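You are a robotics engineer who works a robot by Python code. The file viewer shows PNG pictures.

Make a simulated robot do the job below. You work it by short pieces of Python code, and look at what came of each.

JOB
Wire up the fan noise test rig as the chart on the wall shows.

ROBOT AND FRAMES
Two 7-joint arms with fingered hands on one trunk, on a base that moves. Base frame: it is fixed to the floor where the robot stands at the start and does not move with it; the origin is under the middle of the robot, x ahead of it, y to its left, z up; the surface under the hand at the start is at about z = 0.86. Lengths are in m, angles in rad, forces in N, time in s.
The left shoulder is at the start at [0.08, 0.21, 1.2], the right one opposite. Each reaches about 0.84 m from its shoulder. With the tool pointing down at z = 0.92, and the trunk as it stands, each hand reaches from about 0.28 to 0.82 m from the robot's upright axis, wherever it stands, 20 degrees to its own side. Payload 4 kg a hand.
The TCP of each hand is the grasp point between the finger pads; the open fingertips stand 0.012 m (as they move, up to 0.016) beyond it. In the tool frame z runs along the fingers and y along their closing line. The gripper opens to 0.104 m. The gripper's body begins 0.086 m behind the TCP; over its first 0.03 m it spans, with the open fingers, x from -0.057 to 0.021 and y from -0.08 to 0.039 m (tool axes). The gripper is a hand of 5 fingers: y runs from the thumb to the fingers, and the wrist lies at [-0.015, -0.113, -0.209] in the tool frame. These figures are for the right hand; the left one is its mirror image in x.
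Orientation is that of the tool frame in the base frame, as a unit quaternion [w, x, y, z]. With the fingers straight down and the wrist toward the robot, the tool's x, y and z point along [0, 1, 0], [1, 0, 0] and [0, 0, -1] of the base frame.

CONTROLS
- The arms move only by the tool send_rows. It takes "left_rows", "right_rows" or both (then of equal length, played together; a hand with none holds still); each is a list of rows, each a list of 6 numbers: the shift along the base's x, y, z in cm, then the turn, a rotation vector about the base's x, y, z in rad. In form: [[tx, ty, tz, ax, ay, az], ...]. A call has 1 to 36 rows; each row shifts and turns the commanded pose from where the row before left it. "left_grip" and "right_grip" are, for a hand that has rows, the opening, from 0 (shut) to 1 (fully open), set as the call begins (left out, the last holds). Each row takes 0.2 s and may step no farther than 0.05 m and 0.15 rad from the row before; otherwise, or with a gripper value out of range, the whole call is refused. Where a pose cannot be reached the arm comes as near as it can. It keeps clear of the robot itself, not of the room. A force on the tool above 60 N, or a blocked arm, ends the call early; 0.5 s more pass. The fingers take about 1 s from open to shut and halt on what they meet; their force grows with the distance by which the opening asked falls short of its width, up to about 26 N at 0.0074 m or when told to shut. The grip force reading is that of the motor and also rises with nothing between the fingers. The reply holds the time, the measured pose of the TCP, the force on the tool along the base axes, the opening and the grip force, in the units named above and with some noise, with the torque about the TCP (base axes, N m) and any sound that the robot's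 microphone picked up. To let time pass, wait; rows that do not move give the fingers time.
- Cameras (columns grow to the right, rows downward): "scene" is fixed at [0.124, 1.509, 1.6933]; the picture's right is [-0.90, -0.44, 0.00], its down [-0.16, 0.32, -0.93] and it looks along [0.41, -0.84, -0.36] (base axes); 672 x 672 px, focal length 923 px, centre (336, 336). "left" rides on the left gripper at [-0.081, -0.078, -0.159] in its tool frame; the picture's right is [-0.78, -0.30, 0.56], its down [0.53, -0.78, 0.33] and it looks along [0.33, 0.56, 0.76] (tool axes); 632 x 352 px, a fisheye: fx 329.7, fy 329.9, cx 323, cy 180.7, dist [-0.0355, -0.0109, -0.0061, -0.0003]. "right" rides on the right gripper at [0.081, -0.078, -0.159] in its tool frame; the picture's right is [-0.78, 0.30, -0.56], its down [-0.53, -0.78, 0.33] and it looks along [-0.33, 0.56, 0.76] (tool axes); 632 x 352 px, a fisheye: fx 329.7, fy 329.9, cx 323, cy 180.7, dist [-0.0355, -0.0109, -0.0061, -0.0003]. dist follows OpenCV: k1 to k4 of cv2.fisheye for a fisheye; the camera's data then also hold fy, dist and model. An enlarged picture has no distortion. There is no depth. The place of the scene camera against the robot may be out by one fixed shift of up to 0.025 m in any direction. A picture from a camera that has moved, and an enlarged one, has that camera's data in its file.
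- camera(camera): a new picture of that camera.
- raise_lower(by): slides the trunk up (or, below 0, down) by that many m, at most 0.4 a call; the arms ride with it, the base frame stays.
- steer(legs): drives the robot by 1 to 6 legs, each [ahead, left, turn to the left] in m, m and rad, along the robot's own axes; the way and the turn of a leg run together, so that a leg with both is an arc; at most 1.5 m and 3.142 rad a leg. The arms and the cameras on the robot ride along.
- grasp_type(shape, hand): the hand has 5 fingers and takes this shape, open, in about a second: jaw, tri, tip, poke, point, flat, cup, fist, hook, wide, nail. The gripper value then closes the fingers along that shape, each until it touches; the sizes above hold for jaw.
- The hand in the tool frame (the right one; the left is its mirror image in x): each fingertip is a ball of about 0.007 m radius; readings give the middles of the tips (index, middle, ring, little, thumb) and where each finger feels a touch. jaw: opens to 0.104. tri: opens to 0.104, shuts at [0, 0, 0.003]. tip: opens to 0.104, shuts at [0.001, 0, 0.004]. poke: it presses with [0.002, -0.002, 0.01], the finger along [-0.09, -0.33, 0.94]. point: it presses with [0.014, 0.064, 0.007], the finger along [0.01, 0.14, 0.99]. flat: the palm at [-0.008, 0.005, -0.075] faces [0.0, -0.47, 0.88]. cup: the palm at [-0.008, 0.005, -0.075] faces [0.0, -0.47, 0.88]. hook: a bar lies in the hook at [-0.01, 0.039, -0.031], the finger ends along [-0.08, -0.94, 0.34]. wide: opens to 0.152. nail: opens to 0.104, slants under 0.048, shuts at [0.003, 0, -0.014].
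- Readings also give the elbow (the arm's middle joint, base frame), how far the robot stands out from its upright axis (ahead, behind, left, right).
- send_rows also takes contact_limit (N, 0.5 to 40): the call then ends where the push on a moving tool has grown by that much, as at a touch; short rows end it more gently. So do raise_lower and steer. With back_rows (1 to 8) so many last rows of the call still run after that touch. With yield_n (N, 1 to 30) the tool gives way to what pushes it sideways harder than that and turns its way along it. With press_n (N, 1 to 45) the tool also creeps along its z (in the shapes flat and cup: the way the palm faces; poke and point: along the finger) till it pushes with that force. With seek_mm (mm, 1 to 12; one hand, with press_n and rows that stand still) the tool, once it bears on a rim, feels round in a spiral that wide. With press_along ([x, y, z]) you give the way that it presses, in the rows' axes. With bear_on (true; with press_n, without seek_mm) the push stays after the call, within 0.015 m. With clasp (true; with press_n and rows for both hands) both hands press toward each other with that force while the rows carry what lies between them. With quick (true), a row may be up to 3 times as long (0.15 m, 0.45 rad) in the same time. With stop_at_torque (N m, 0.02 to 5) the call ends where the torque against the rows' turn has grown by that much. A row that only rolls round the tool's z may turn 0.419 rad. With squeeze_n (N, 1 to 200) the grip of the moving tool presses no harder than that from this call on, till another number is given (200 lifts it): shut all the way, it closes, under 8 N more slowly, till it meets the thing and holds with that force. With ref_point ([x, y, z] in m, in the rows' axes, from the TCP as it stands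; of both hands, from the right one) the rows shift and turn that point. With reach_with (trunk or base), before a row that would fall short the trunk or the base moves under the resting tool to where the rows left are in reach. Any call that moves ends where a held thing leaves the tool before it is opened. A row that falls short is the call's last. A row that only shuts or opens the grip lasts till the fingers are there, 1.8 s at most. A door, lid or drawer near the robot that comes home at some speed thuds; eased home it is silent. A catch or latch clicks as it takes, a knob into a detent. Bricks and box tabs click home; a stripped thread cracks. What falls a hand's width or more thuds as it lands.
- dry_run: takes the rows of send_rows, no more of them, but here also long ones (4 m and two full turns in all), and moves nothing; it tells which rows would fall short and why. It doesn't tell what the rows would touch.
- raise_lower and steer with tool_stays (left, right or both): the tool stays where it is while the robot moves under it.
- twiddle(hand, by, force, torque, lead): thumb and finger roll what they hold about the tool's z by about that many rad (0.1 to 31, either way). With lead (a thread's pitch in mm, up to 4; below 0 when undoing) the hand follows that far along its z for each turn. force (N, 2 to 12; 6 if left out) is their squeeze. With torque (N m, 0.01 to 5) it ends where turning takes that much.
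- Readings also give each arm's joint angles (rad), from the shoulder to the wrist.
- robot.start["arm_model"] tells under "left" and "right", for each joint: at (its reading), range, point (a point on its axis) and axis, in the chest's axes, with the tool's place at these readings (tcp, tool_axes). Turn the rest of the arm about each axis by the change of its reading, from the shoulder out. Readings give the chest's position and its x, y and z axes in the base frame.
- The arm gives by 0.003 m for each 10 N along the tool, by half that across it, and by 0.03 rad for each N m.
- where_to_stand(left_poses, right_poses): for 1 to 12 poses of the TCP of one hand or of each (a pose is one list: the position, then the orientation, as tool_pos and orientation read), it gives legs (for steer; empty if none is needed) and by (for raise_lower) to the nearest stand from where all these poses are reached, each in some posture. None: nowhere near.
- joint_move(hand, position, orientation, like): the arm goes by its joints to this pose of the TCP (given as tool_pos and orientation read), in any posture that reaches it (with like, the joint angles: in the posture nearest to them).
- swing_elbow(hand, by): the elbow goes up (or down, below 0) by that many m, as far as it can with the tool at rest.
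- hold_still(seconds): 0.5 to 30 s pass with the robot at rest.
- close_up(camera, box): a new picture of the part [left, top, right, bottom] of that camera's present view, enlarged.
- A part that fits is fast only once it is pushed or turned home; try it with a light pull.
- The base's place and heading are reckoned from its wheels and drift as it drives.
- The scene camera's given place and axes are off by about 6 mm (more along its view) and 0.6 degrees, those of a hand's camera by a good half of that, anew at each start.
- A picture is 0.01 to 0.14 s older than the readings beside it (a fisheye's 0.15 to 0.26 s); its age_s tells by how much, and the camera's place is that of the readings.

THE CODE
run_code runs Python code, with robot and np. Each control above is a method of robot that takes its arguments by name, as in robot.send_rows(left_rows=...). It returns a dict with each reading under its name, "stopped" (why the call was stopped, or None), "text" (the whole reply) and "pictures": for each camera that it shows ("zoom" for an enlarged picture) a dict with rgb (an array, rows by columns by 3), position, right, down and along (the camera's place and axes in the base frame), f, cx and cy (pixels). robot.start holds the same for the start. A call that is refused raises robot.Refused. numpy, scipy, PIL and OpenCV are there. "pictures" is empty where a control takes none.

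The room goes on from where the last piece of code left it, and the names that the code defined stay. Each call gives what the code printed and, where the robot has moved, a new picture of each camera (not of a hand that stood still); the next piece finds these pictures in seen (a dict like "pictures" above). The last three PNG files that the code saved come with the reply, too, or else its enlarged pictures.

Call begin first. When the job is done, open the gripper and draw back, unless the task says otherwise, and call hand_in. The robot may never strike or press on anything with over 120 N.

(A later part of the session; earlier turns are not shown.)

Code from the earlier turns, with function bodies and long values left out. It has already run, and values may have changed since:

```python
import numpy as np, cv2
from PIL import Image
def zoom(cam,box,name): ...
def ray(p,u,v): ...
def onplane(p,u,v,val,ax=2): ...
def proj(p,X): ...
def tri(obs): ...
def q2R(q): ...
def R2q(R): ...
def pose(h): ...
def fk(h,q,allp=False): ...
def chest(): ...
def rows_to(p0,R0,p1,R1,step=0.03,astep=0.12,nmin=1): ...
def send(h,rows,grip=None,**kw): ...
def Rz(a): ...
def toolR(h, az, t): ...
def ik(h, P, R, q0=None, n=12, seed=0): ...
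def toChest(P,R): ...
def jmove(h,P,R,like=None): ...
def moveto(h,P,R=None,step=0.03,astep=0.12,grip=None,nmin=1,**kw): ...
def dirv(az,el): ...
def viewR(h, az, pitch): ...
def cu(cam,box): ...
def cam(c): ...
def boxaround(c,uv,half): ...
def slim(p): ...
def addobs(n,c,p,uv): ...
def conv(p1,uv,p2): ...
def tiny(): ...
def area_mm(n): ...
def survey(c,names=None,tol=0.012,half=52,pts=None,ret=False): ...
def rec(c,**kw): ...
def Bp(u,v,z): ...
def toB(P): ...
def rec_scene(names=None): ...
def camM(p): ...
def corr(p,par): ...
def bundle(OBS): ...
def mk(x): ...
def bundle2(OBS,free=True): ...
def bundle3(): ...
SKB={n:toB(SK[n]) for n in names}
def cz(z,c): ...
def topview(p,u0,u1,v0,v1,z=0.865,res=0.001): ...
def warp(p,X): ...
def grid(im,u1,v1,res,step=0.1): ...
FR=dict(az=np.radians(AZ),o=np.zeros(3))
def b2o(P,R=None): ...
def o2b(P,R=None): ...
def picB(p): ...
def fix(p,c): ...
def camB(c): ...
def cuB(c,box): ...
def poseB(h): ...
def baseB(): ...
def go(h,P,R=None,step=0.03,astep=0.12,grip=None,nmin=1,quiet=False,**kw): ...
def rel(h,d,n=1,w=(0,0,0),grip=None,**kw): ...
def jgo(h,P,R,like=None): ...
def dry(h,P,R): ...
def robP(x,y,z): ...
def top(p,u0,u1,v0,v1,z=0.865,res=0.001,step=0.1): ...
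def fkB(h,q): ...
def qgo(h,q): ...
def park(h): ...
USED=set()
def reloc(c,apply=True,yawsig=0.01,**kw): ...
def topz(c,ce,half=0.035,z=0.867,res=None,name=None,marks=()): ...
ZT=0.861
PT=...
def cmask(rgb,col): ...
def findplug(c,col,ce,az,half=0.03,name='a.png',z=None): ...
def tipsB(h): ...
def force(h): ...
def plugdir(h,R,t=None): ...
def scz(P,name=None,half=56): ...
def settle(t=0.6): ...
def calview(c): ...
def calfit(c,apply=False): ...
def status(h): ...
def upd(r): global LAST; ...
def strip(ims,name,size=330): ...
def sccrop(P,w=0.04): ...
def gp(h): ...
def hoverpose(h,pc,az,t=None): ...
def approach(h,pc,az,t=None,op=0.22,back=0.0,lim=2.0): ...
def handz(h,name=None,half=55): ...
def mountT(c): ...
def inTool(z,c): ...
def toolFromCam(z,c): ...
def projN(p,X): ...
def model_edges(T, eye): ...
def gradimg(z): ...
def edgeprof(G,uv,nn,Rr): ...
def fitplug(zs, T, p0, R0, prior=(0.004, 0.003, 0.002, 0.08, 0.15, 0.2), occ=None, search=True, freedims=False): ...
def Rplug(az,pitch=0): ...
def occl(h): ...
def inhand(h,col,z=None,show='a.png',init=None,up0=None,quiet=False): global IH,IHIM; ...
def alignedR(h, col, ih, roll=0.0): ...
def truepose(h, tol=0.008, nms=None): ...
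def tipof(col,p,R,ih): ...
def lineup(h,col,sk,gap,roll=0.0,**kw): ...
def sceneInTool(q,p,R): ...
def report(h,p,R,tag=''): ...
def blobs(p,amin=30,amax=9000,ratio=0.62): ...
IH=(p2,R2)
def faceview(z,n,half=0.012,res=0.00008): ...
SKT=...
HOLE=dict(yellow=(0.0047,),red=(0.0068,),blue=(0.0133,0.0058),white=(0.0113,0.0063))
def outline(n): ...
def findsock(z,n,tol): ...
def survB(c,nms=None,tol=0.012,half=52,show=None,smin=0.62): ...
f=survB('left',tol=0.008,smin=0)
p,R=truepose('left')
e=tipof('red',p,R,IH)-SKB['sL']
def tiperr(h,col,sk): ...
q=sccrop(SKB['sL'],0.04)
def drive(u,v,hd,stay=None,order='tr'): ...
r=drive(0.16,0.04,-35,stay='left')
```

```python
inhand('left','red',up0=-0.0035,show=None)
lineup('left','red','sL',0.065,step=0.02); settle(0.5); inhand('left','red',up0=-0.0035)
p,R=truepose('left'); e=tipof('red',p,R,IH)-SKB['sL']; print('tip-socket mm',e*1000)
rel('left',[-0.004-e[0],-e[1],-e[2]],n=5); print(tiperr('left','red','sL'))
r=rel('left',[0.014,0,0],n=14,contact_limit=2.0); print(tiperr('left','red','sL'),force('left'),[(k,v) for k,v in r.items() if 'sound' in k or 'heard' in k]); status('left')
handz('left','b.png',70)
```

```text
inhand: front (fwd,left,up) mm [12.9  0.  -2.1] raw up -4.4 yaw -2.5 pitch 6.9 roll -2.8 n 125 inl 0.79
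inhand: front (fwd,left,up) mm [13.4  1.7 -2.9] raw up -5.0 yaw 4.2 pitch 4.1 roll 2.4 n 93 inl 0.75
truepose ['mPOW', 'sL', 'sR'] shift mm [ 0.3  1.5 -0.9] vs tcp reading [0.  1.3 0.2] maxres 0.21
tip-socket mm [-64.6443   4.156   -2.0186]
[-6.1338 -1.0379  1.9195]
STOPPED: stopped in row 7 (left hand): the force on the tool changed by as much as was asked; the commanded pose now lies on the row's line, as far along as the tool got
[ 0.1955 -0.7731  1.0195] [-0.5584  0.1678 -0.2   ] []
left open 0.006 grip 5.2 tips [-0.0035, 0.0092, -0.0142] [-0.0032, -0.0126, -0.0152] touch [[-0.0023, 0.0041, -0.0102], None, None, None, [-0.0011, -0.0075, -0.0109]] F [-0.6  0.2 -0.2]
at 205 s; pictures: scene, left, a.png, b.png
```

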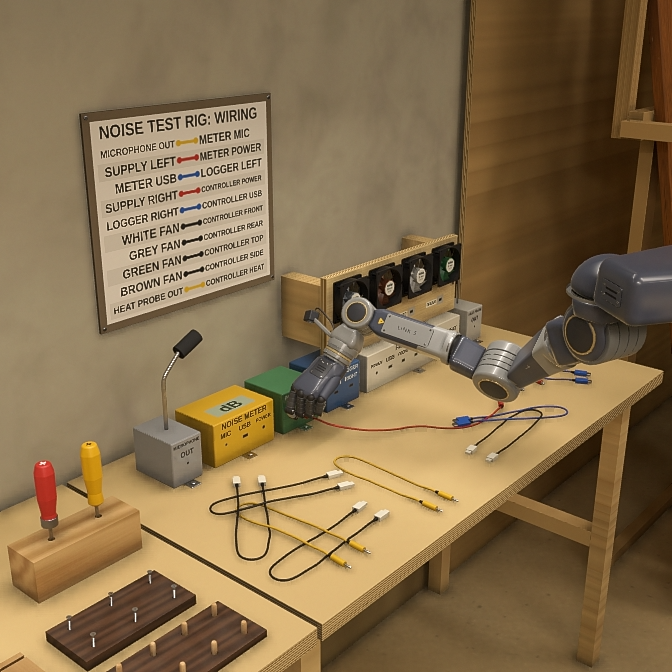

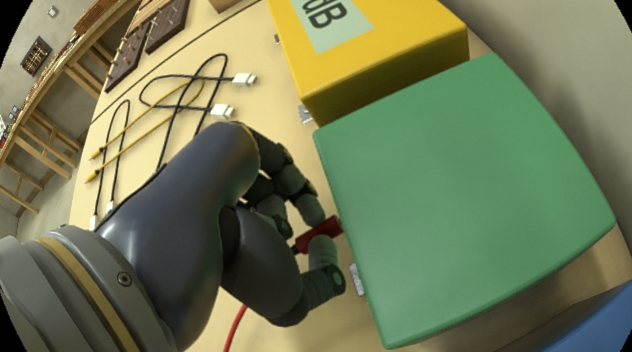

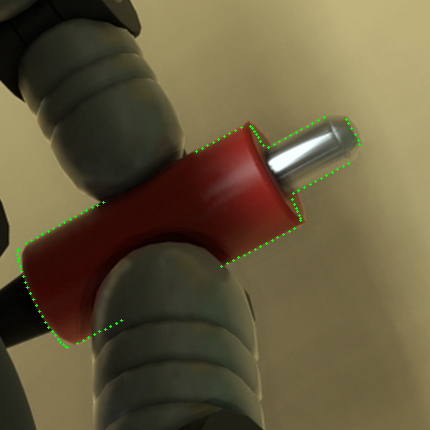

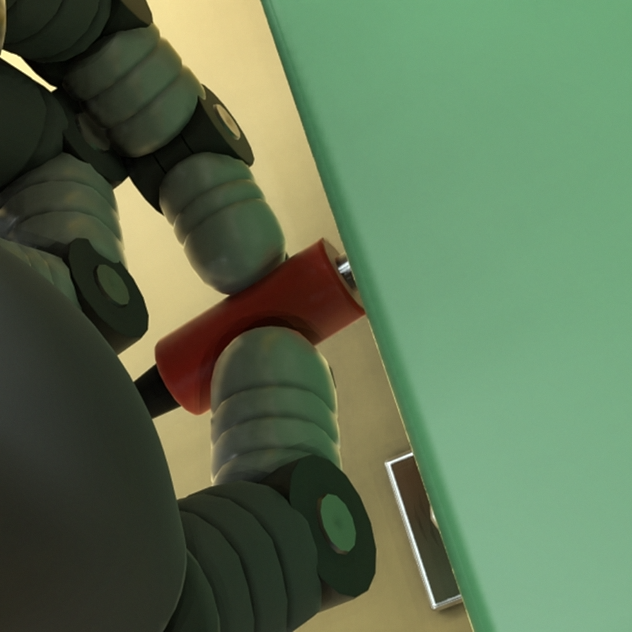

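```python
p,R=poseB('left'); Rn=toolR('left',0,20)
r=go('left',np.array([0.86,0.27,0.880])-Rn@gp('left'),Rn,step=0.02); status('left')
r=rel('left',[0,0,-0.014],n=7,contact_limit=1.5); status('left'); print(tipsB('left')); a=handz('left')
r=rel('left',[0,0,0],n=5,grip=0.22); settle(); b=handz('left'); strip([a,b],'a.png',400)
```

```text
left open 0.0058 grip 3.7 tips [-0.0035, 0.0092, -0.0142] [-0.0017, -0.0132, -0.0152] touch [[-0.0022, 0.0032, -0.0098], None, None, None, [-0.0015, -0.0072, -0.0122]] F [ 0.1 -1.  -0.3]
STOPPED: stopped in row 7 (left hand): the force on the tool changed by as much as was asked; the commanded pose now lies on the row's line, as far along as the tool got
left open 0.0062 grip 4.9 tips [-0.0035, 0.0092, -0.0142] [-0.003, -0.0123, -0.0143] touch [[-0.004, 0.0038, -0.0099], None, None, None, [-0.0021, -0.0079, -0.0111]] F [-0.7  0.8  0.7]
(array([0.8592, 0.2797, 0.8707]), array([0.8589, 0.2582, 0.8705]))
at 211 s; pictures: scene, left, a.png
```

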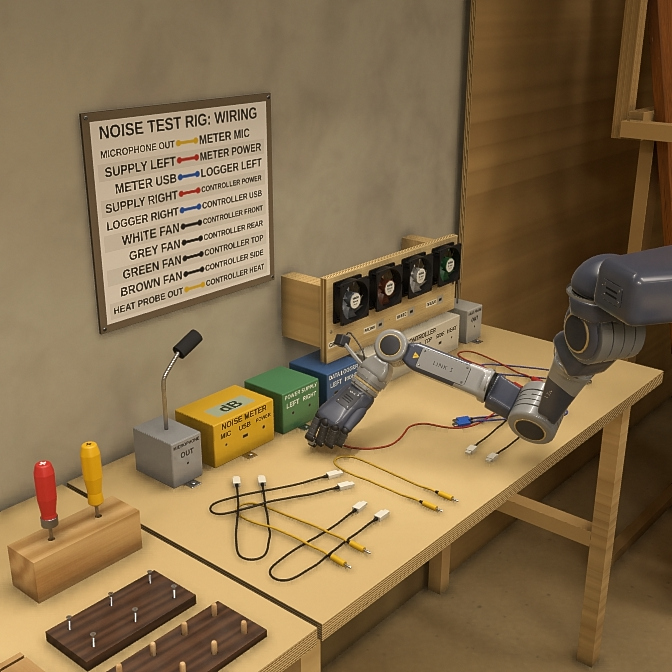

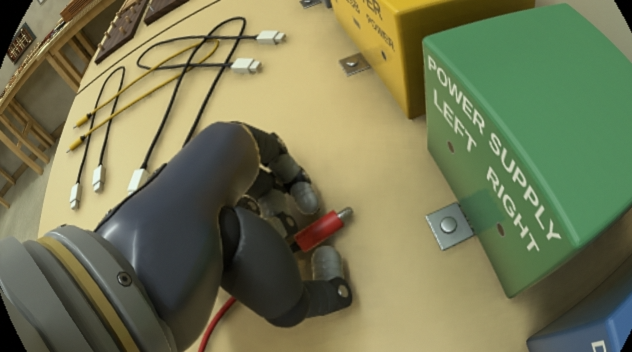

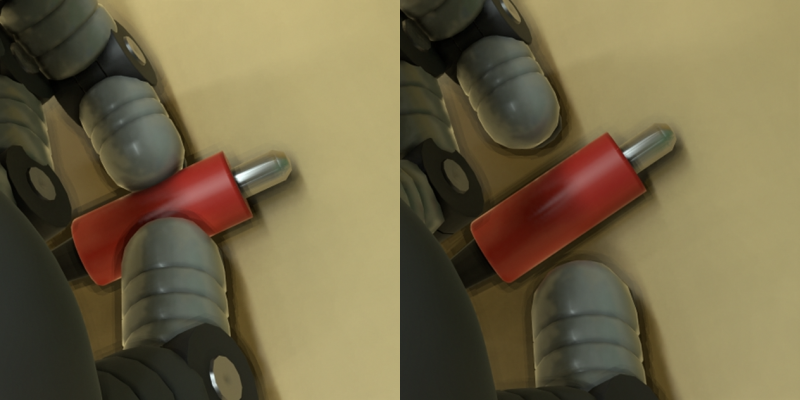

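```python
def tablefit(h,col,pc,az,z=None,show=None):
    T=PT[col]; z=z or handz(h); p,R=toolFromCam(z,h); oc=[(p+R@c_,r_) for c_,r_ in occl(h)]
    pf,Rf,ims,info=fitplug([z],T,np.array([pc[0],pc[1],ZT+T['h']/2])+T['L']/2*dirv(az,0),Rplug(az),prior=(0.004,0.004,0.0002,0.01,0.005,0.2),occ=oc)
    az=np.degrees(np.arctan2(Rf[1,0],Rf[0,0])); c_=pf-Rf[:,0]*T['L']/2
    if show: Image.fromarray(ims[0][100:530,100:530]).save(show)
    print('tablefit',c_,round(az,1),'inl %.2f'%info['inl'],'rel. pinch mm',(Rplug(az).T@(c_-p-R@gp(h))*1000).round(1)); return c_,az,(R.T@(pf-p),R.T@Rf)
p,R=poseB('left'); pc,az,_=tablefit('left','red',p+R@gp('left'),12)
rel('left',[0,0,0.012],n=2); approach('left',pc,az,op=0.22,back=0.002)
rel('left',[0,0,0],n=3,press_n=3,press_along=[0,0,-1])
r=rel('left',[0,0,0],n=10,grip=0.0,squeeze_n=12,press_n=3,press_along=[0,0,-1]); status('left'); settle(); status('left'); print(tipsB('left'))
pc,az,IH=tablefit('left','red',pc,az,show='a.png'); report('left',*IH)
p,R=truepose('left')
```

```text
tablefit [0.8583 0.2726 0.8671] 12.8 inl 0.90 rel. pinch mm [-0.5  2.7 -4. ]
STOPPED: stopped in row 10 (left hand): the force on the tool changed by as much as was asked; the commanded pose now lies on the row's line, as far along as the tool got
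tips mid [0.8564 0.272  0.8677] want [0.8564 0.2721 0.8683]
left open 0.0068 grip 12.1 tips [-0.0054, 0.0092, -0.0131] [-0.0034, -0.0126, -0.0167] touch [[-0.0041, 0.0052, -0.0132], None, None, None, [-0.0031, -0.0075, -0.0132]] F [ 0.5 -0.8  2.3]
left open 0.0068 grip 12.5 tips [-0.0054, 0.0092, -0.0131] [-0.0034, -0.0126, -0.0167] touch [[-0.0034, 0.0053, -0.0126], None, None, None, [-0.0038, -0.0074, -0.013]] F [-0.5 -0.2  4. ]
(array([0.8587, 0.2823, 0.8675]), array([0.8603, 0.2604, 0.8703]))
tablefit [0.8587 0.2733 0.8669] 7.5 inl 0.90 rel. pinch mm [ 0.4  0.6 -0.6]
 front (fwd,left,up) mm [14.4 -0.7 -0.6] yaw -5.0 pitch 0.1 roll 0.2
truepose ['mUSB', 'mPOW', 'sL', 'sR'] shift mm [ 0.5  0.6 -1. ] vs tcp reading [ 1.   0.6 -1.7] maxres 0.21
at 222 s; pictures: scene, left, a.png
```

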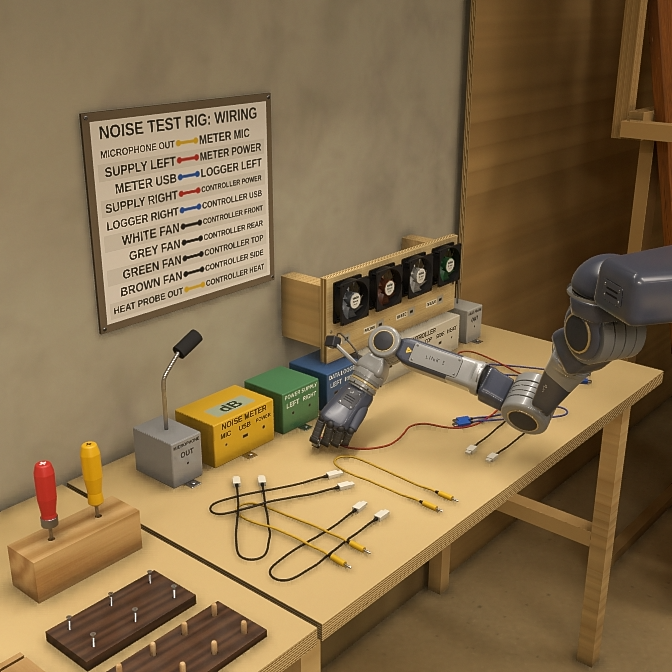

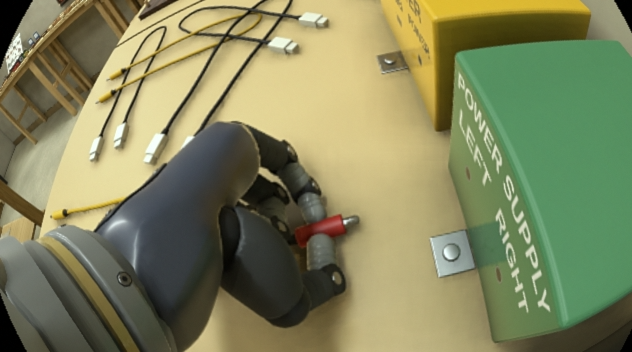

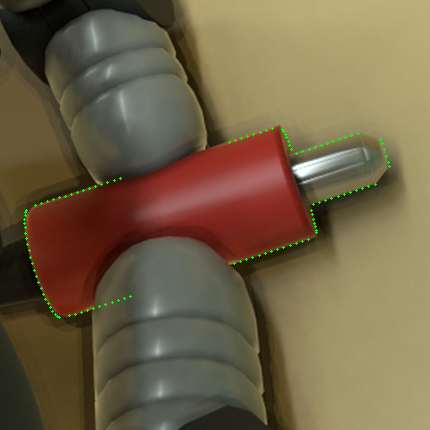

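```python
def track(h,col,show='a.png',pp=0.02,zs=0.0003,search=False):
    global IH,IHIM
    z=handz(h); zt=inTool(z,h)
    p,R,ims,info=fitplug([zt],PT[col],IH[0],IH[1],prior=(0.003,0.003,zs,0.02 if PT[col]['rnd'] else 0.1,pp,0.2),occ=occl(h),search=search)
    IH=(p,R); IHIM=ims[0][100:530,100:530]; report(h,p,R,'track inl %.2f'%info['inl'])
    if show: Image.fromarray(IHIM).save(show)
def sounds(r): return [l for l in r['text'].split('\n') if any(w in l for w in ('sound','click','thud','hear','microphone','snap'))]
rel('left',[0,0,0.016],n=2); lineup('left','red','sL',0.06,step=0.012); settle(0.5); status('left'); track('left','red')
p,R=truepose('left'); e=tipof('red',p,R,IH)-SKB['sL']; print('tip-socket mm',e*1000,'axis',R@IH[1][:,0])
rel('left',[-0.004-e[0],-e[1],-e[2]],n=5); print(tiperr('left','red','sL'))
r=rel('left',[0.014,0,0],n=14,contact_limit=2.5); print(tiperr('left','red','sL'),force('left'),sounds(r)); status('left')
handz('left','b.png',70)
```

```text
left open 0.0069 grip 5.5 tips [-0.0041, 0.0087, -0.0138] [-0.002, -0.012, -0.0154] touch [[-0.0025, 0.0048, -0.0127], None, None, None, [-0.0027, -0.007, -0.0147]] F [ 0.   0.3 -0.3]
track inl 0.61 front (fwd,left,up) mm [14.5 -0.4 -0.7] yaw -5.6 pitch -0.5 roll 0.2
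truepose ['mMIC', 'mUSB', 'mPOW', 'sL', 'sR'] shift mm [ 0.5  0.8 -1.2] vs tcp reading [1.6 0.8 0.7] maxres 0.16
tip-socket mm [-57.8977   2.3132  -0.8155] axis [ 1.0001 -0.0038 -0.008 ]
[-5.488   0.6966  0.5916]
STOPPED: stopped in row 10 (left hand): the force on the tool changed by as much as was asked; the commanded pose now lies on the row's line, as far along as the tool got
[ 0.5307 -0.179  -0.1458] [-0.0217 -0.7277  0.1   ] []
left open 0.0065 grip 7.7 tips [-0.0041, 0.0087, -0.0138] [-0.0035, -0.0121, -0.0156] touch [[-0.0027, 0.0046, -0.0134], None, None, None, [-0.0022, -0.0067, -0.0146]] F [-0.  -0.7  0.1]
at 228 s; pictures: scene, left, a.png, b.png
```

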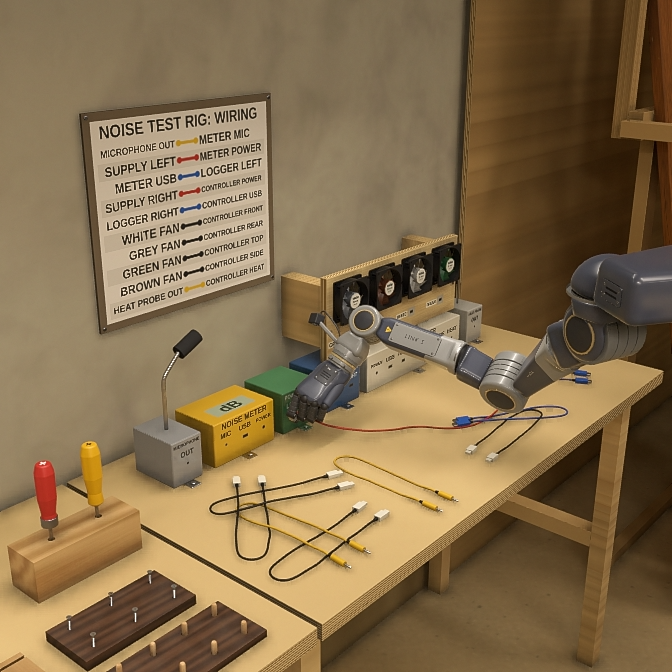

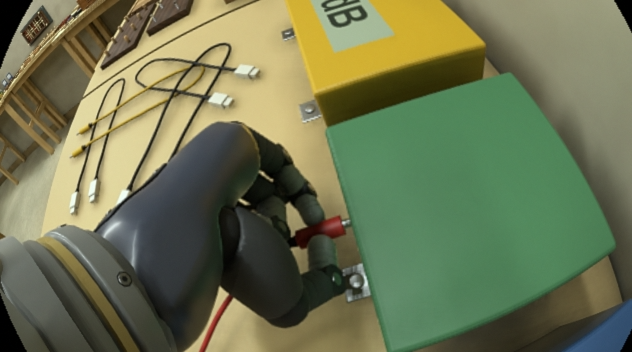

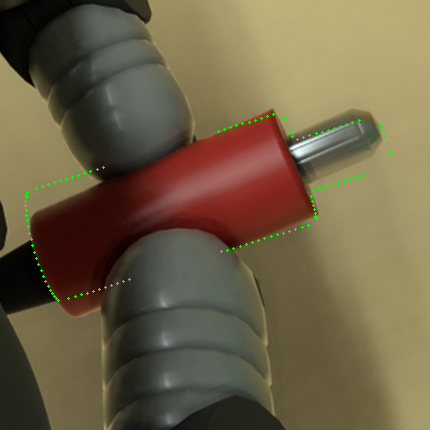

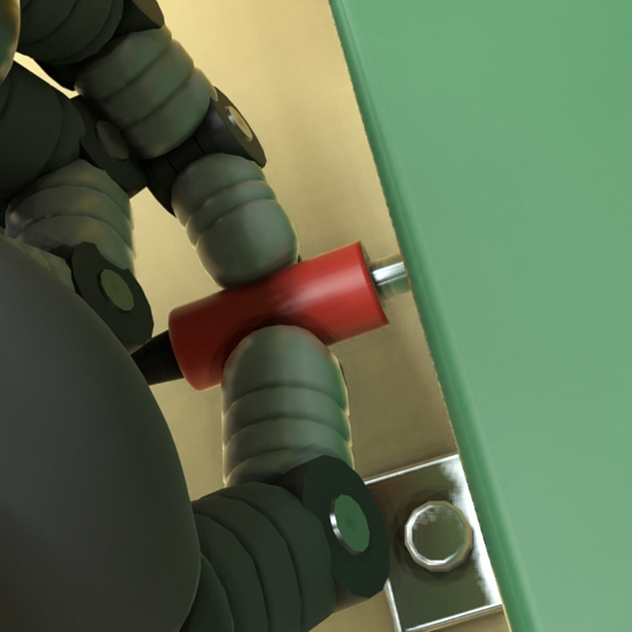

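```python
r=rel('left',[0.011,0,0],n=11,contact_limit=6); print(tiperr('left','red','sL'),force('left'),sounds(r)); status('left'); print(r['text'][-600:])
handz('left','b.png',70); q=sccrop(SKB['sL'],0.04); Image.fromarray(q['rgb']).save('c.png')
```

```text
STOPPED: stopped in row 7 (left hand): the force on the tool changed by as much as was asked; the commanded pose now lies on the row's line, as far along as the tool got
[ 3.6578 -0.266   0.6552] [-2.2568  0.3559  0.3   ] []
left open 0.0055 grip 12.3 tips [-0.0041, 0.0087, -0.0138] [-0.002, -0.0124, -0.0146] touch [[-0.003, 0.0043, -0.0115], None, None, None, [-0.0048, -0.0068, -0.0116]] F [-2.3  0.4  0.3]
_joint angles: [-0.134, 0.377, 0.712, 2.295, -0.003, -1.201, -0.237]
right_elbow: [0.1347, -0.2548, 0.9156]
left joints allow a turn about the tool's z of: [3.491, -0.873]
trunk travel left (down, up): [-0.574, 0.266]
robot x, y, heading: [0.1649, -0.0022, -0.863]
stands out: [0.554, 0.272, 0.672, 0.439]
chest position: [0.1668, 0.0121, 1.1997]
chest axes: [[0.6496, -0.7602, 0.0068], [0.7603, 0.6495, -0.0094], [0.0028, 0.0113, 0.9999]]
stopped in row 7 (left hand): the force on the tool changed by as much as was asked; the commanded pose now lies on the row's line, as far along as the tool got
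at 230 s; pictures: scene, left, b.png, c.png
```

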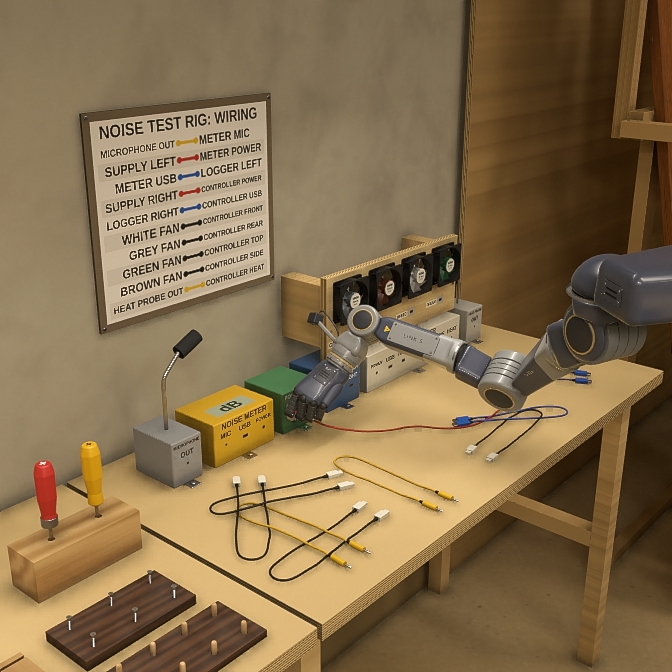

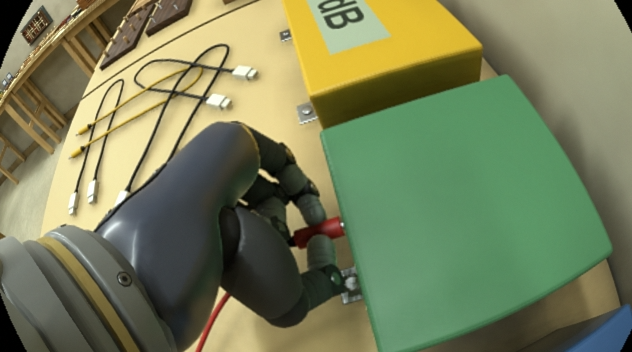

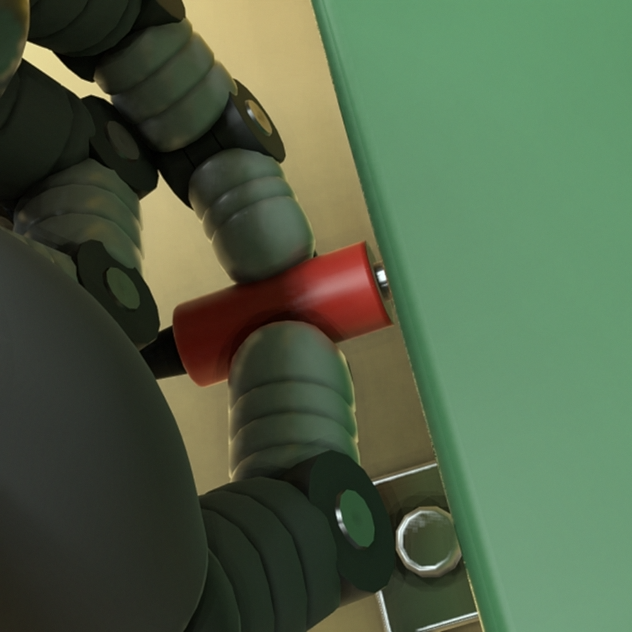

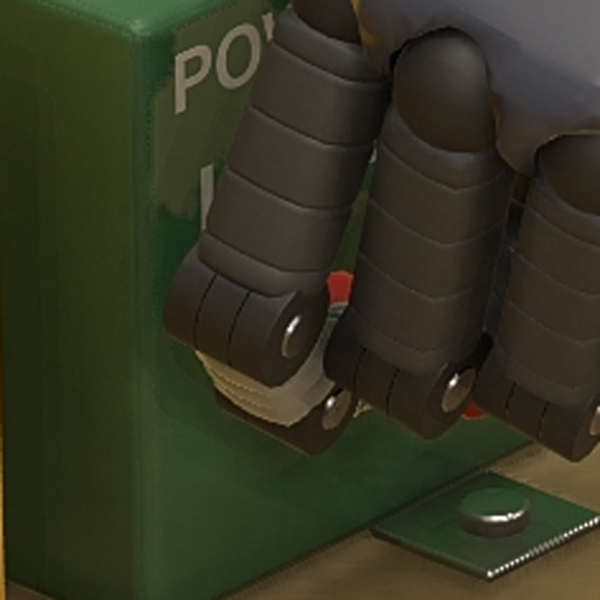

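```python
def U(v): return [float(a) for a in Rz(FR['az'])@np.array(v,float)]
r=rel('left',[0,0,0],n=8,press_n=10,press_along=U([1,0,0])); print(tiperr('left','red','sL'),force('left'),sounds(r),r.get('left_mean force')); status('left')
handz('left','b.png',70); q=sccrop(SKB['sL'],0.04); Image.fromarray(q['rgb']).save('c.png')
```

```text
[7.5645 0.7497 1.0079] [-8.317  -0.5628 -0.2   ] [] [-6.38, 1.17, -0.24]
left open 0.0058 grip 12.0 tips [-0.0043, 0.009, -0.0121] [-0.0018, -0.0124, -0.0159] touch [[-0.0054, 0.0041, -0.0101], None, None, None, [-0.0034, -0.0066, -0.0106]] F [-8.3 -0.6 -0.2]
at 232 s; pictures: scene, b.png, c.png
```

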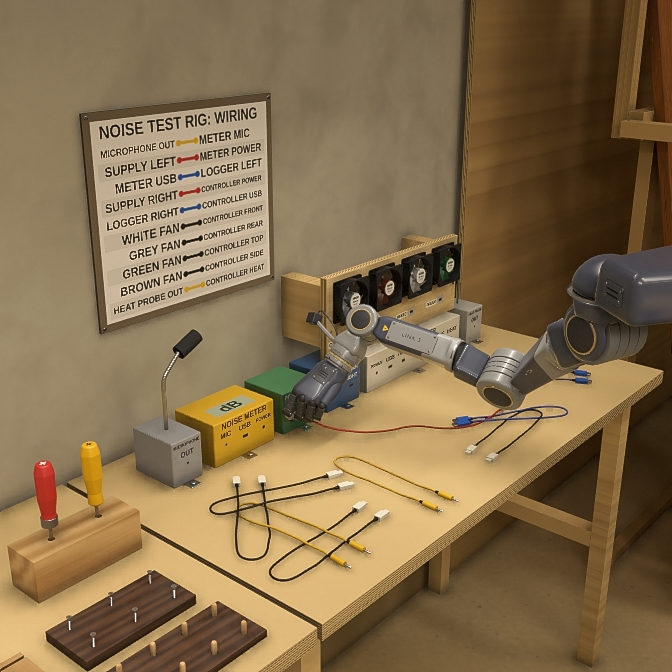

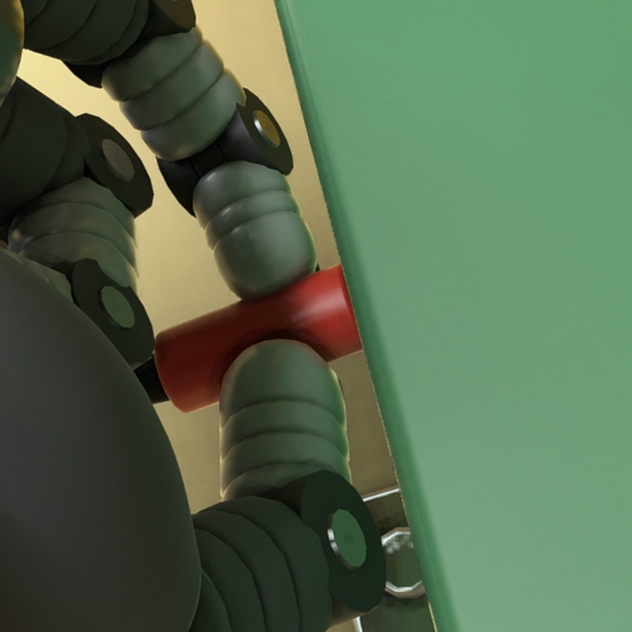

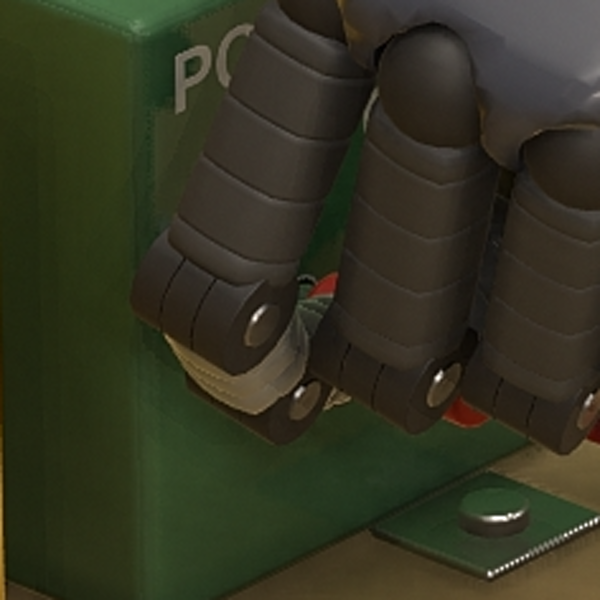

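```python
settle(0.5); print(force('left'))
track('left','red',search=True,zs=0.001,pp=0.1)
z=handz('left'); p,R=toolFromCam(z,'left'); print('tip',(tipof('red',p,R,IH)-SKB['sL'])*1000,'axis',R@IH[1][:,0],tiperr('left','red','sL'))
q=sccrop(SKB['sL']-[0.015,0,0],0.03); im=q['rgb'].copy()
for d,colr in [(0,(0,255,0)),(0.005,(0,255,255))]:
    for x in (0,-0.028):
        a=np.linspace(0,2*np.pi,40); uv=projN(q,SKB['sL']+np.c_[0*a+x-d,0.006*np.cos(a),0.006*np.sin(a)])
        for u in uv: cv2.circle(im,(int(u[0]),int(u[1])),1,colr,-1)
Image.fromarray(im).save('b.png')
```

```text
[-8.8494 -0.9042 -0.5   ]
track inl 0.69 front (fwd,left,up) mm [11.  -0.9 -0.2] yaw -4.8 pitch 6.6 roll 0.2
tip [ 4.5354 -0.9134  0.9271] axis [0.9932 0.0135 0.1162] [ 4.116  -0.0097  2.6482]
at 232 s; pictures: scene, a.png, b.png
```

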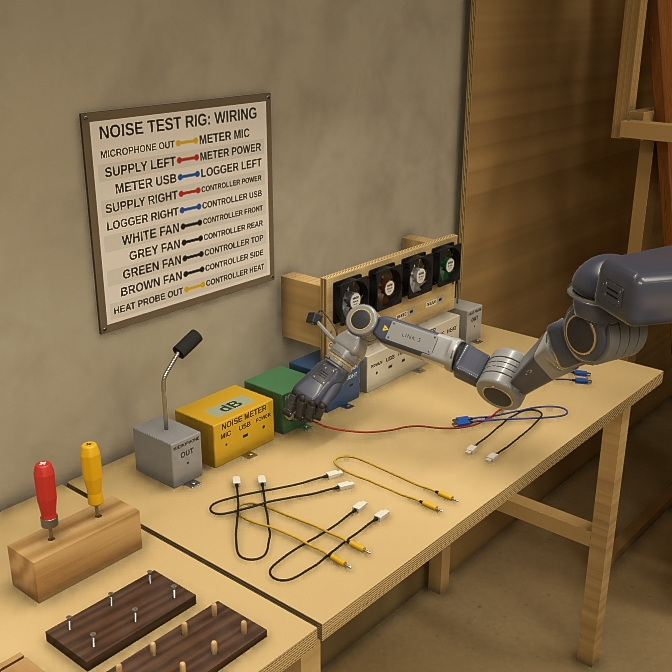

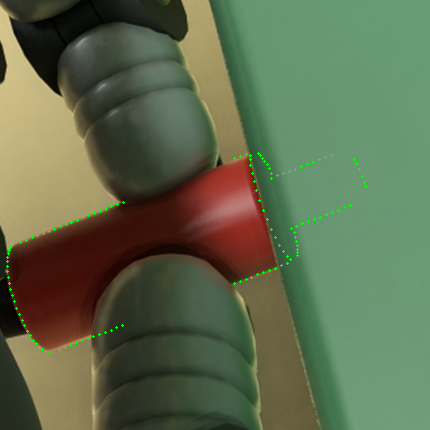

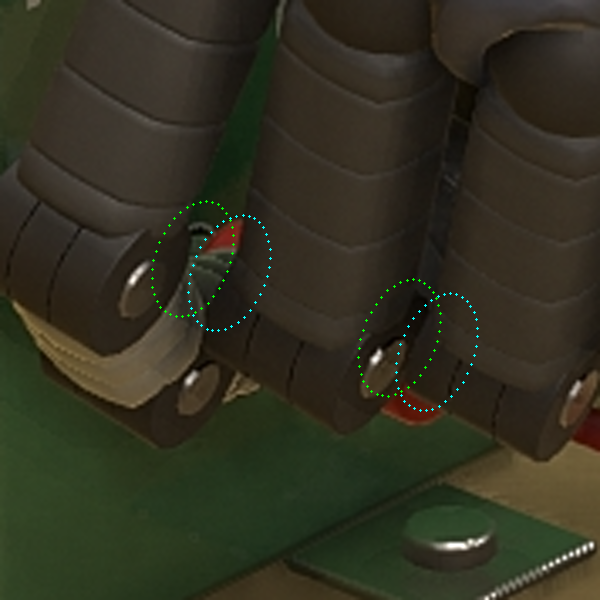

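```python
r=rel('left',[0,0,0.0015],n=2); print(force('left'))
for k in range(2):
    r=rel('left',[0,0,0],n=6,press_n=14,press_along=U([1,0,0])); print(tiperr('left','red','sL'),force('left'),sounds(r),r['stopped']); status('left')
settle(0.5); track('left','red',search=True,zs=0.001,pp=0.1)
z=handz('left'); p,R=toolFromCam(z,'left'); print('tip',(tipof('red',p,R,IH)-SKB['sL'])*1000,'axis',R@IH[1][:,0])
def seatview(sk,col,name='b.png',w=0.03):
    T=PT[col]; q=sccrop(SKB[sk]-[0.012,0,0],w); im=q['rgb'].copy()
    for x in (0,-T['L']):
        if T['rnd']:
            a=np.linspace(0,2*np.pi,30); P=np.c_[0*a+x,T['w']/2*np.cos(a),T['w']/2*np.sin(a)]
        else:
            P=np.array([[x,t*T['w']/2,s_*T['h']/2] for t in np.linspace(-1,1,9) for s_ in(-1,1)]+[[x,s_*T['w']/2,t*T['h']/2] for t in np.linspace(-1,1,6) for s_ in(-1,1)])
        for u in projN(q,SKB[sk]+P): cv2.circle(im,(int(u[0]),int(u[1])),1,(0,255,0),-1)
    if name: Image.fromarray(im).save(name)
    return im
seatview('sL','red');
```

```text
[-7.0845  0.6785 -1.6   ]
[ 8.9658 -1.2297  2.0543] [-8.1695 -1.1444 -1.    ] [] None
left open 0.0053 grip 11.9 tips [-0.0043, 0.009, -0.0121] [-0.0044, -0.0122, -0.0144] touch [[-0.0053, 0.004, -0.0092], None, None, None, [-0.0051, -0.0071, -0.0099]] F [-8.2 -1.1 -1. ]
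[12.5291 -0.6351  4.1543] [-12.1233  -1.0127  -1.4   ] [] None
left open 0.0054 grip 12.2 tips [-0.0043, 0.009, -0.0121] [-0.0024, -0.0123, -0.0148] touch [[-0.0048, 0.003, -0.0102], None, None, None, [-0.0062, -0.0077, -0.0103]] F [-12.1  -1.   -1.4]
track inl 0.92 front (fwd,left,up) mm [ 8.2 -0.5 -1.6] yaw -7.9 pitch 11.5 roll 0.6
tip [10.2123 -1.5962  2.5478] axis [ 0.9794 -0.0392  0.1986]
at 236 s; pictures: scene, left, a.png, b.png
```

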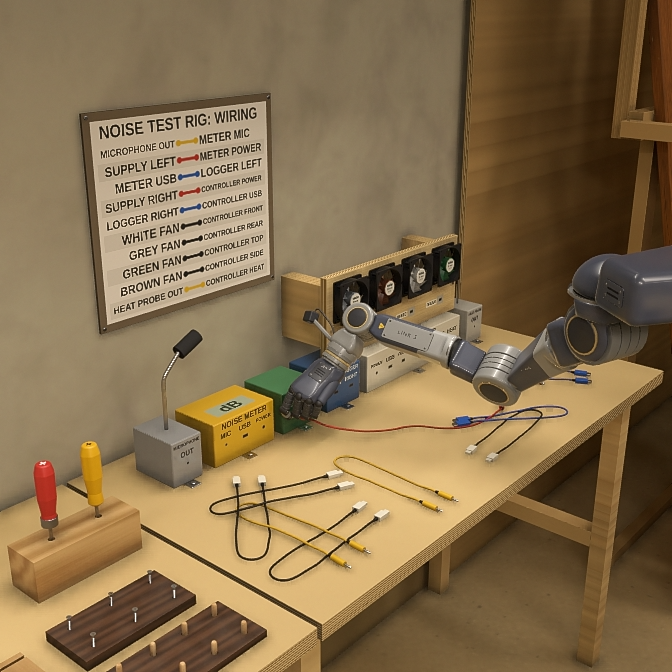

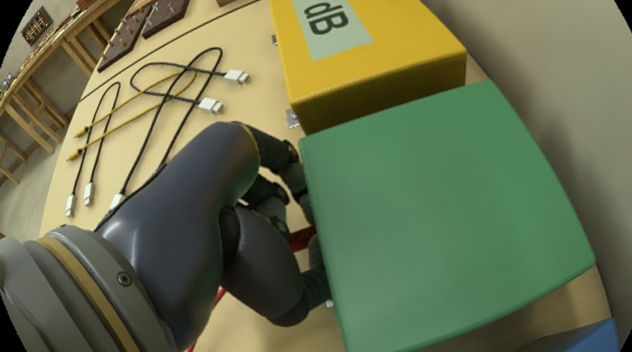

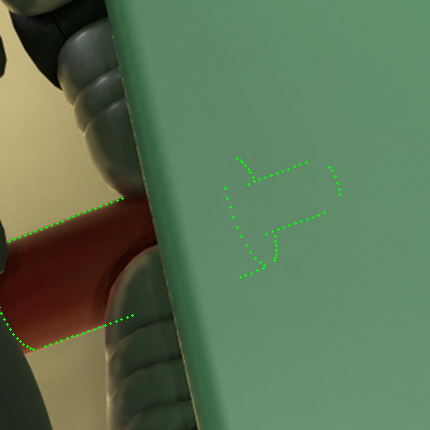

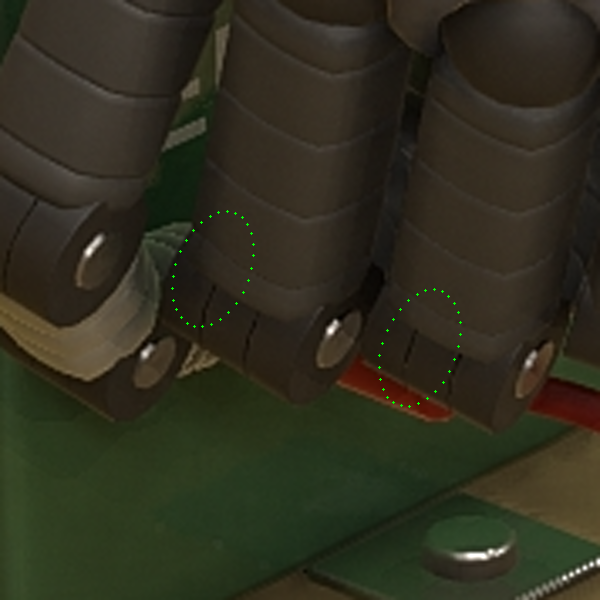

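```python
r=rel('left',[-0.003,0,-0.001],n=3); print(force('left'))
r=rel('left',[0,0,0],n=4,grip=0.2); print(force('left'),sounds(r))
r=rel('left',[-0.035,0,0.02],n=5); settle(0.6)
handz('left','a.png',70); seatview('sL','red');
```

```text
[-6.4566  1.4568  0.1   ]
[0.46   0.2199 0.4   ] []
at 242 s; pictures: scene, left, a.png, b.png
```

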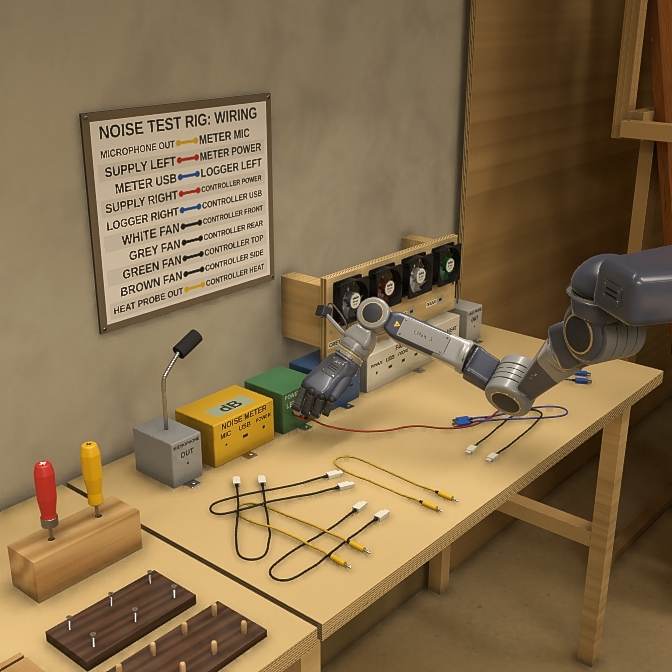

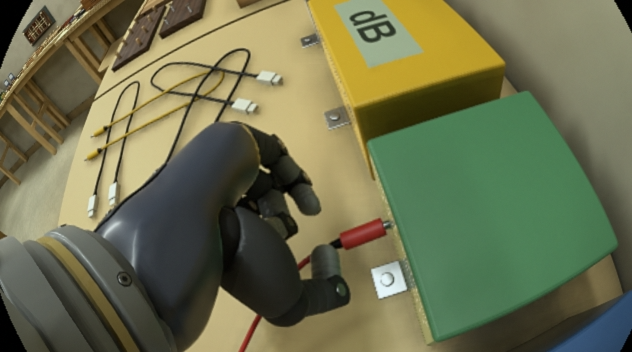

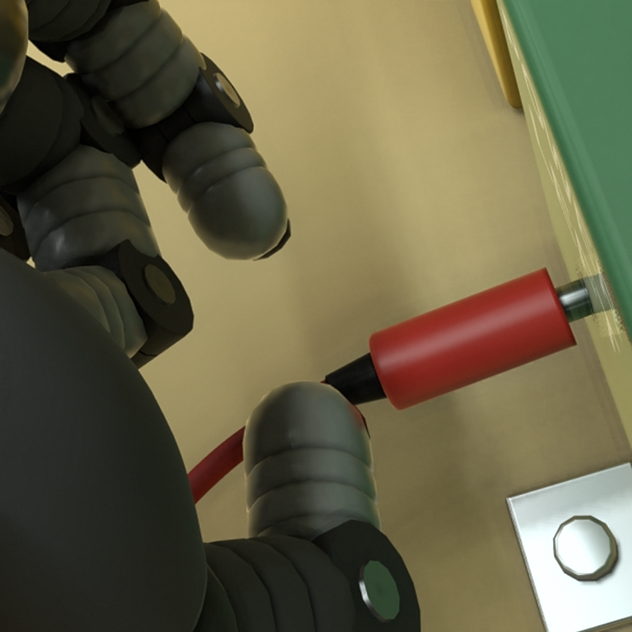

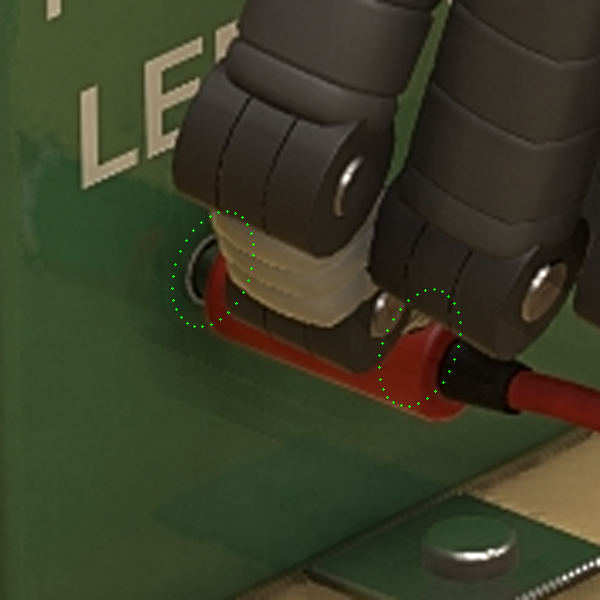

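```python
def gapfit(sk,show='b.png'):
    col=SKT[sk]; T=PT[col]; q=sccrop(SKB[sk]-[0.012,0,0],0.03); G=gradimg(q); best=[]
    T2=dict(T); 
    for g in np.arange(-0.002,0.0121,0.0001):
        p=SKB[sk]-[g,0,0]; P,D,K=model_edges(T2,q['position']-p); P=P[K==0];D=D[K==0]
        uv=projN(q,p+P); t=projN(q,p+P+1e-4*D)-uv; t/=np.linalg.norm(t,axis=1)[:,None]; ts,e=edgeprof(G,uv,np.c_[-t[:,1],t[:,0]],1); wgt=np.where(np.abs(D[:,0])>0.5,0.3,1)
        best.append(((np.minimum(e.mean(1),5)*wgt).sum()/wgt.sum(),g))
    sc,g=max(best); im=q['rgb'].copy(); p=SKB[sk]-[g,0,0]; P,D,K=model_edges(T2,q['position']-p)
    for u in projN(q,p+P[K==0][::2]): cv2.circle(im,(int(u[0]),int(u[1])),1,(0,255,0),-1)
    if show: Image.fromarray(im[120:480,90:510]).save(show)
    print(sk,'gap mm %.1f score %.1f'%(g*1000,sc)); return g
rel('left',[-0.03,0,0.05],n=5); upd(robot.grasp_type(shape='tip',hand='left')); TILT=35
rel('left',[0,0,0],n=4,grip=0.22,squeeze_n=200); g=gapfit('sL',show='a.png')
Rn=toolR('left',0,35); G=SKB['sL']-[g+0.019,0,0.001]-Rn@gp('left')
go('left',G+[-0.03,0,0.03],Rn); settle(); p,R=truepose('left'); d=G-p
rel('left',[d[0],d[1],0.0],n=3); rel('left',[0,0,d[2]],n=5,contact_limit=3); settle(0.5); print(np.mean(tipsB('left'),0)-SKB['sL']); handz('left','b.png',70)
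```

```text
sL gap mm 4.8 score 4.0
truepose ['mic', 'mMIC', 'mUSB', 'mPOW', 'sR'] shift mm [ 2.1  1.3 -0.5] vs tcp reading [1.8 0.5 0.4] maxres 0.23
[-0.0262 -0.0006 -0.0006]
at 252 s; pictures: scene, left, a.png, b.png
```

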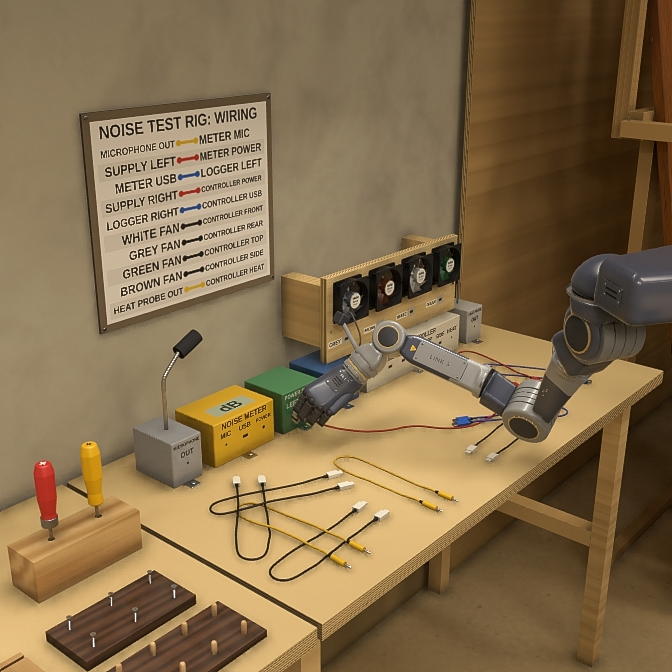

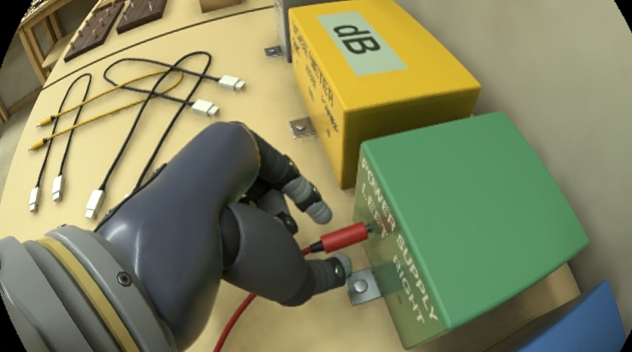

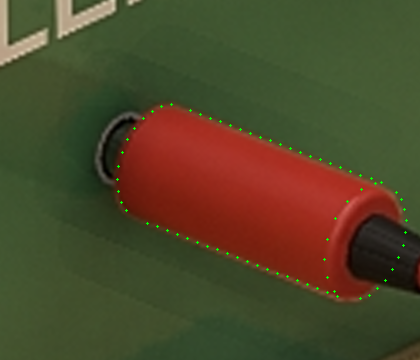

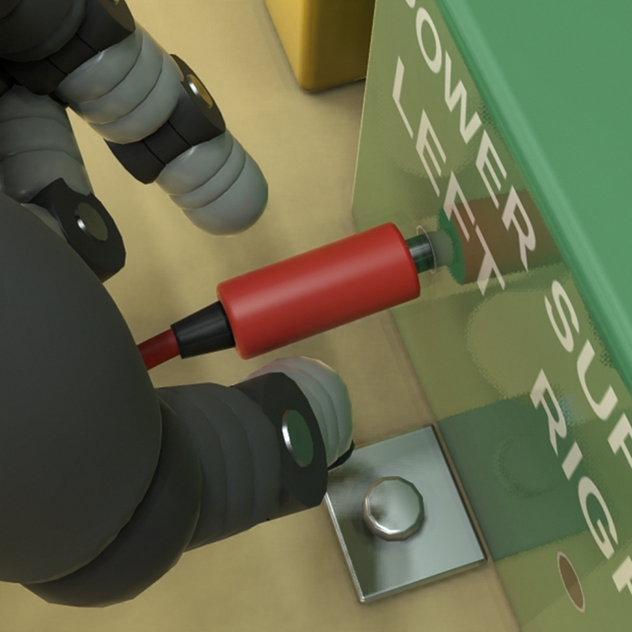

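```python
r=rel('left',[0,0,0],n=5,grip=0.0); status('left')
p0=poseB('left')[0]
for k in range(6):
    r=rel('left',[0.002,0,0],n=2,contact_limit=22); print(((poseB('left')[0]-p0)*1000).round(1),force('left').round(1),r['left_opening'],r['left_grip_force'],sounds(r))
    if force('left')[0]<-19: break
settle(0.5); status('left'); handz('left','b.png',70)
```

```text
left open 0.0059 grip 11.8 tips [-0.0005, 0.0088, 0.0047] [0.0002, -0.0121, 0.0022] touch [[-0.0013, 0.0049, 0.0045], None, None, None, [0.0007, -0.0064, 0.0026]] F [-0.5  0.5 -0.4]
[ 0.6 -0.   0.5] [-3.4  1.1  2. ] 0.0059 18.9 []
[3.8 0.2 3.4] [-3.4 -0.   6. ] 0.0038 7.2 []
[4.3 0.6 4.9] [-6.  -0.2  7. ] 0.0036 14.5 []
[ 7.7 -0.9  5.3] [-5.9 -0.4  6.5] 0.003 6.2 []
[8.8 0.2 6.7] [-6.7 -1.6  7.3] 0.0016 13.6 []
[10.1 -0.1  5.9] [-6.7 -1.3  8.6] 0.0022 8.5 []
left open 0.0007 grip 12.3 tips [-0.0022, 0.0037, 0.0034] [0.0028, -0.0056, 0.0022] touch [None, None, None, None, [0.0049, -0.003, 0.0058]] F [-3.7 -0.4  9.5]
at 260 s; pictures: scene, left, b.png
```

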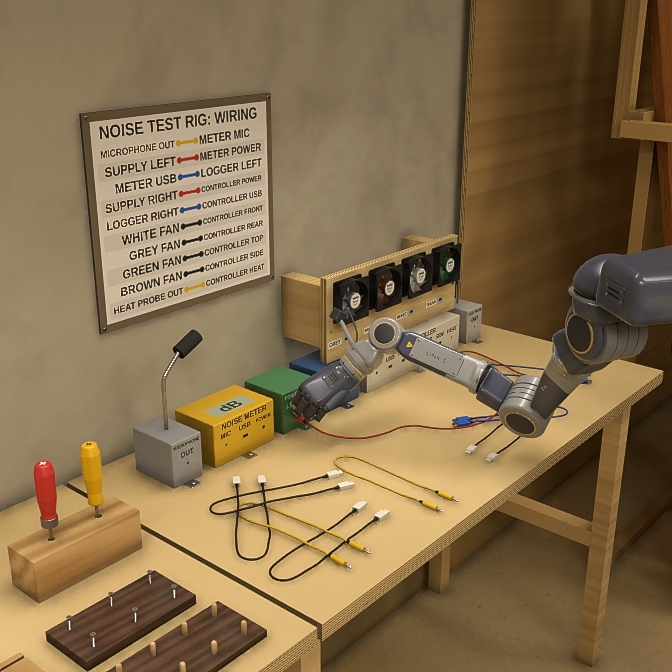

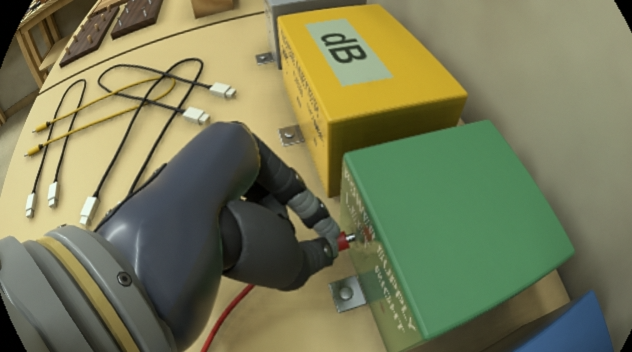

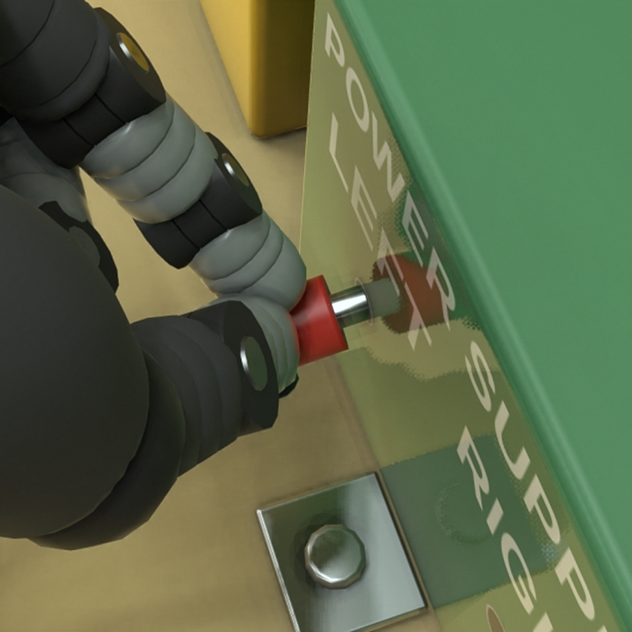

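```python
r=rel('left',[0,0,0.001],n=4,grip=0.22); print(force('left'),sounds(r))
rel('left',[-0.02,0,0.035],n=4); settle(); handz('left','b.png',70)
rel('left',[-0.02,0,0.02],n=3); g=gapfit('sL',show='a.png')
```

```text
[-0.2228  1.2847  0.8   ] []
sL gap mm 5.2 score 1.5
at 265 s; pictures: scene, left, b.png, a.png
```

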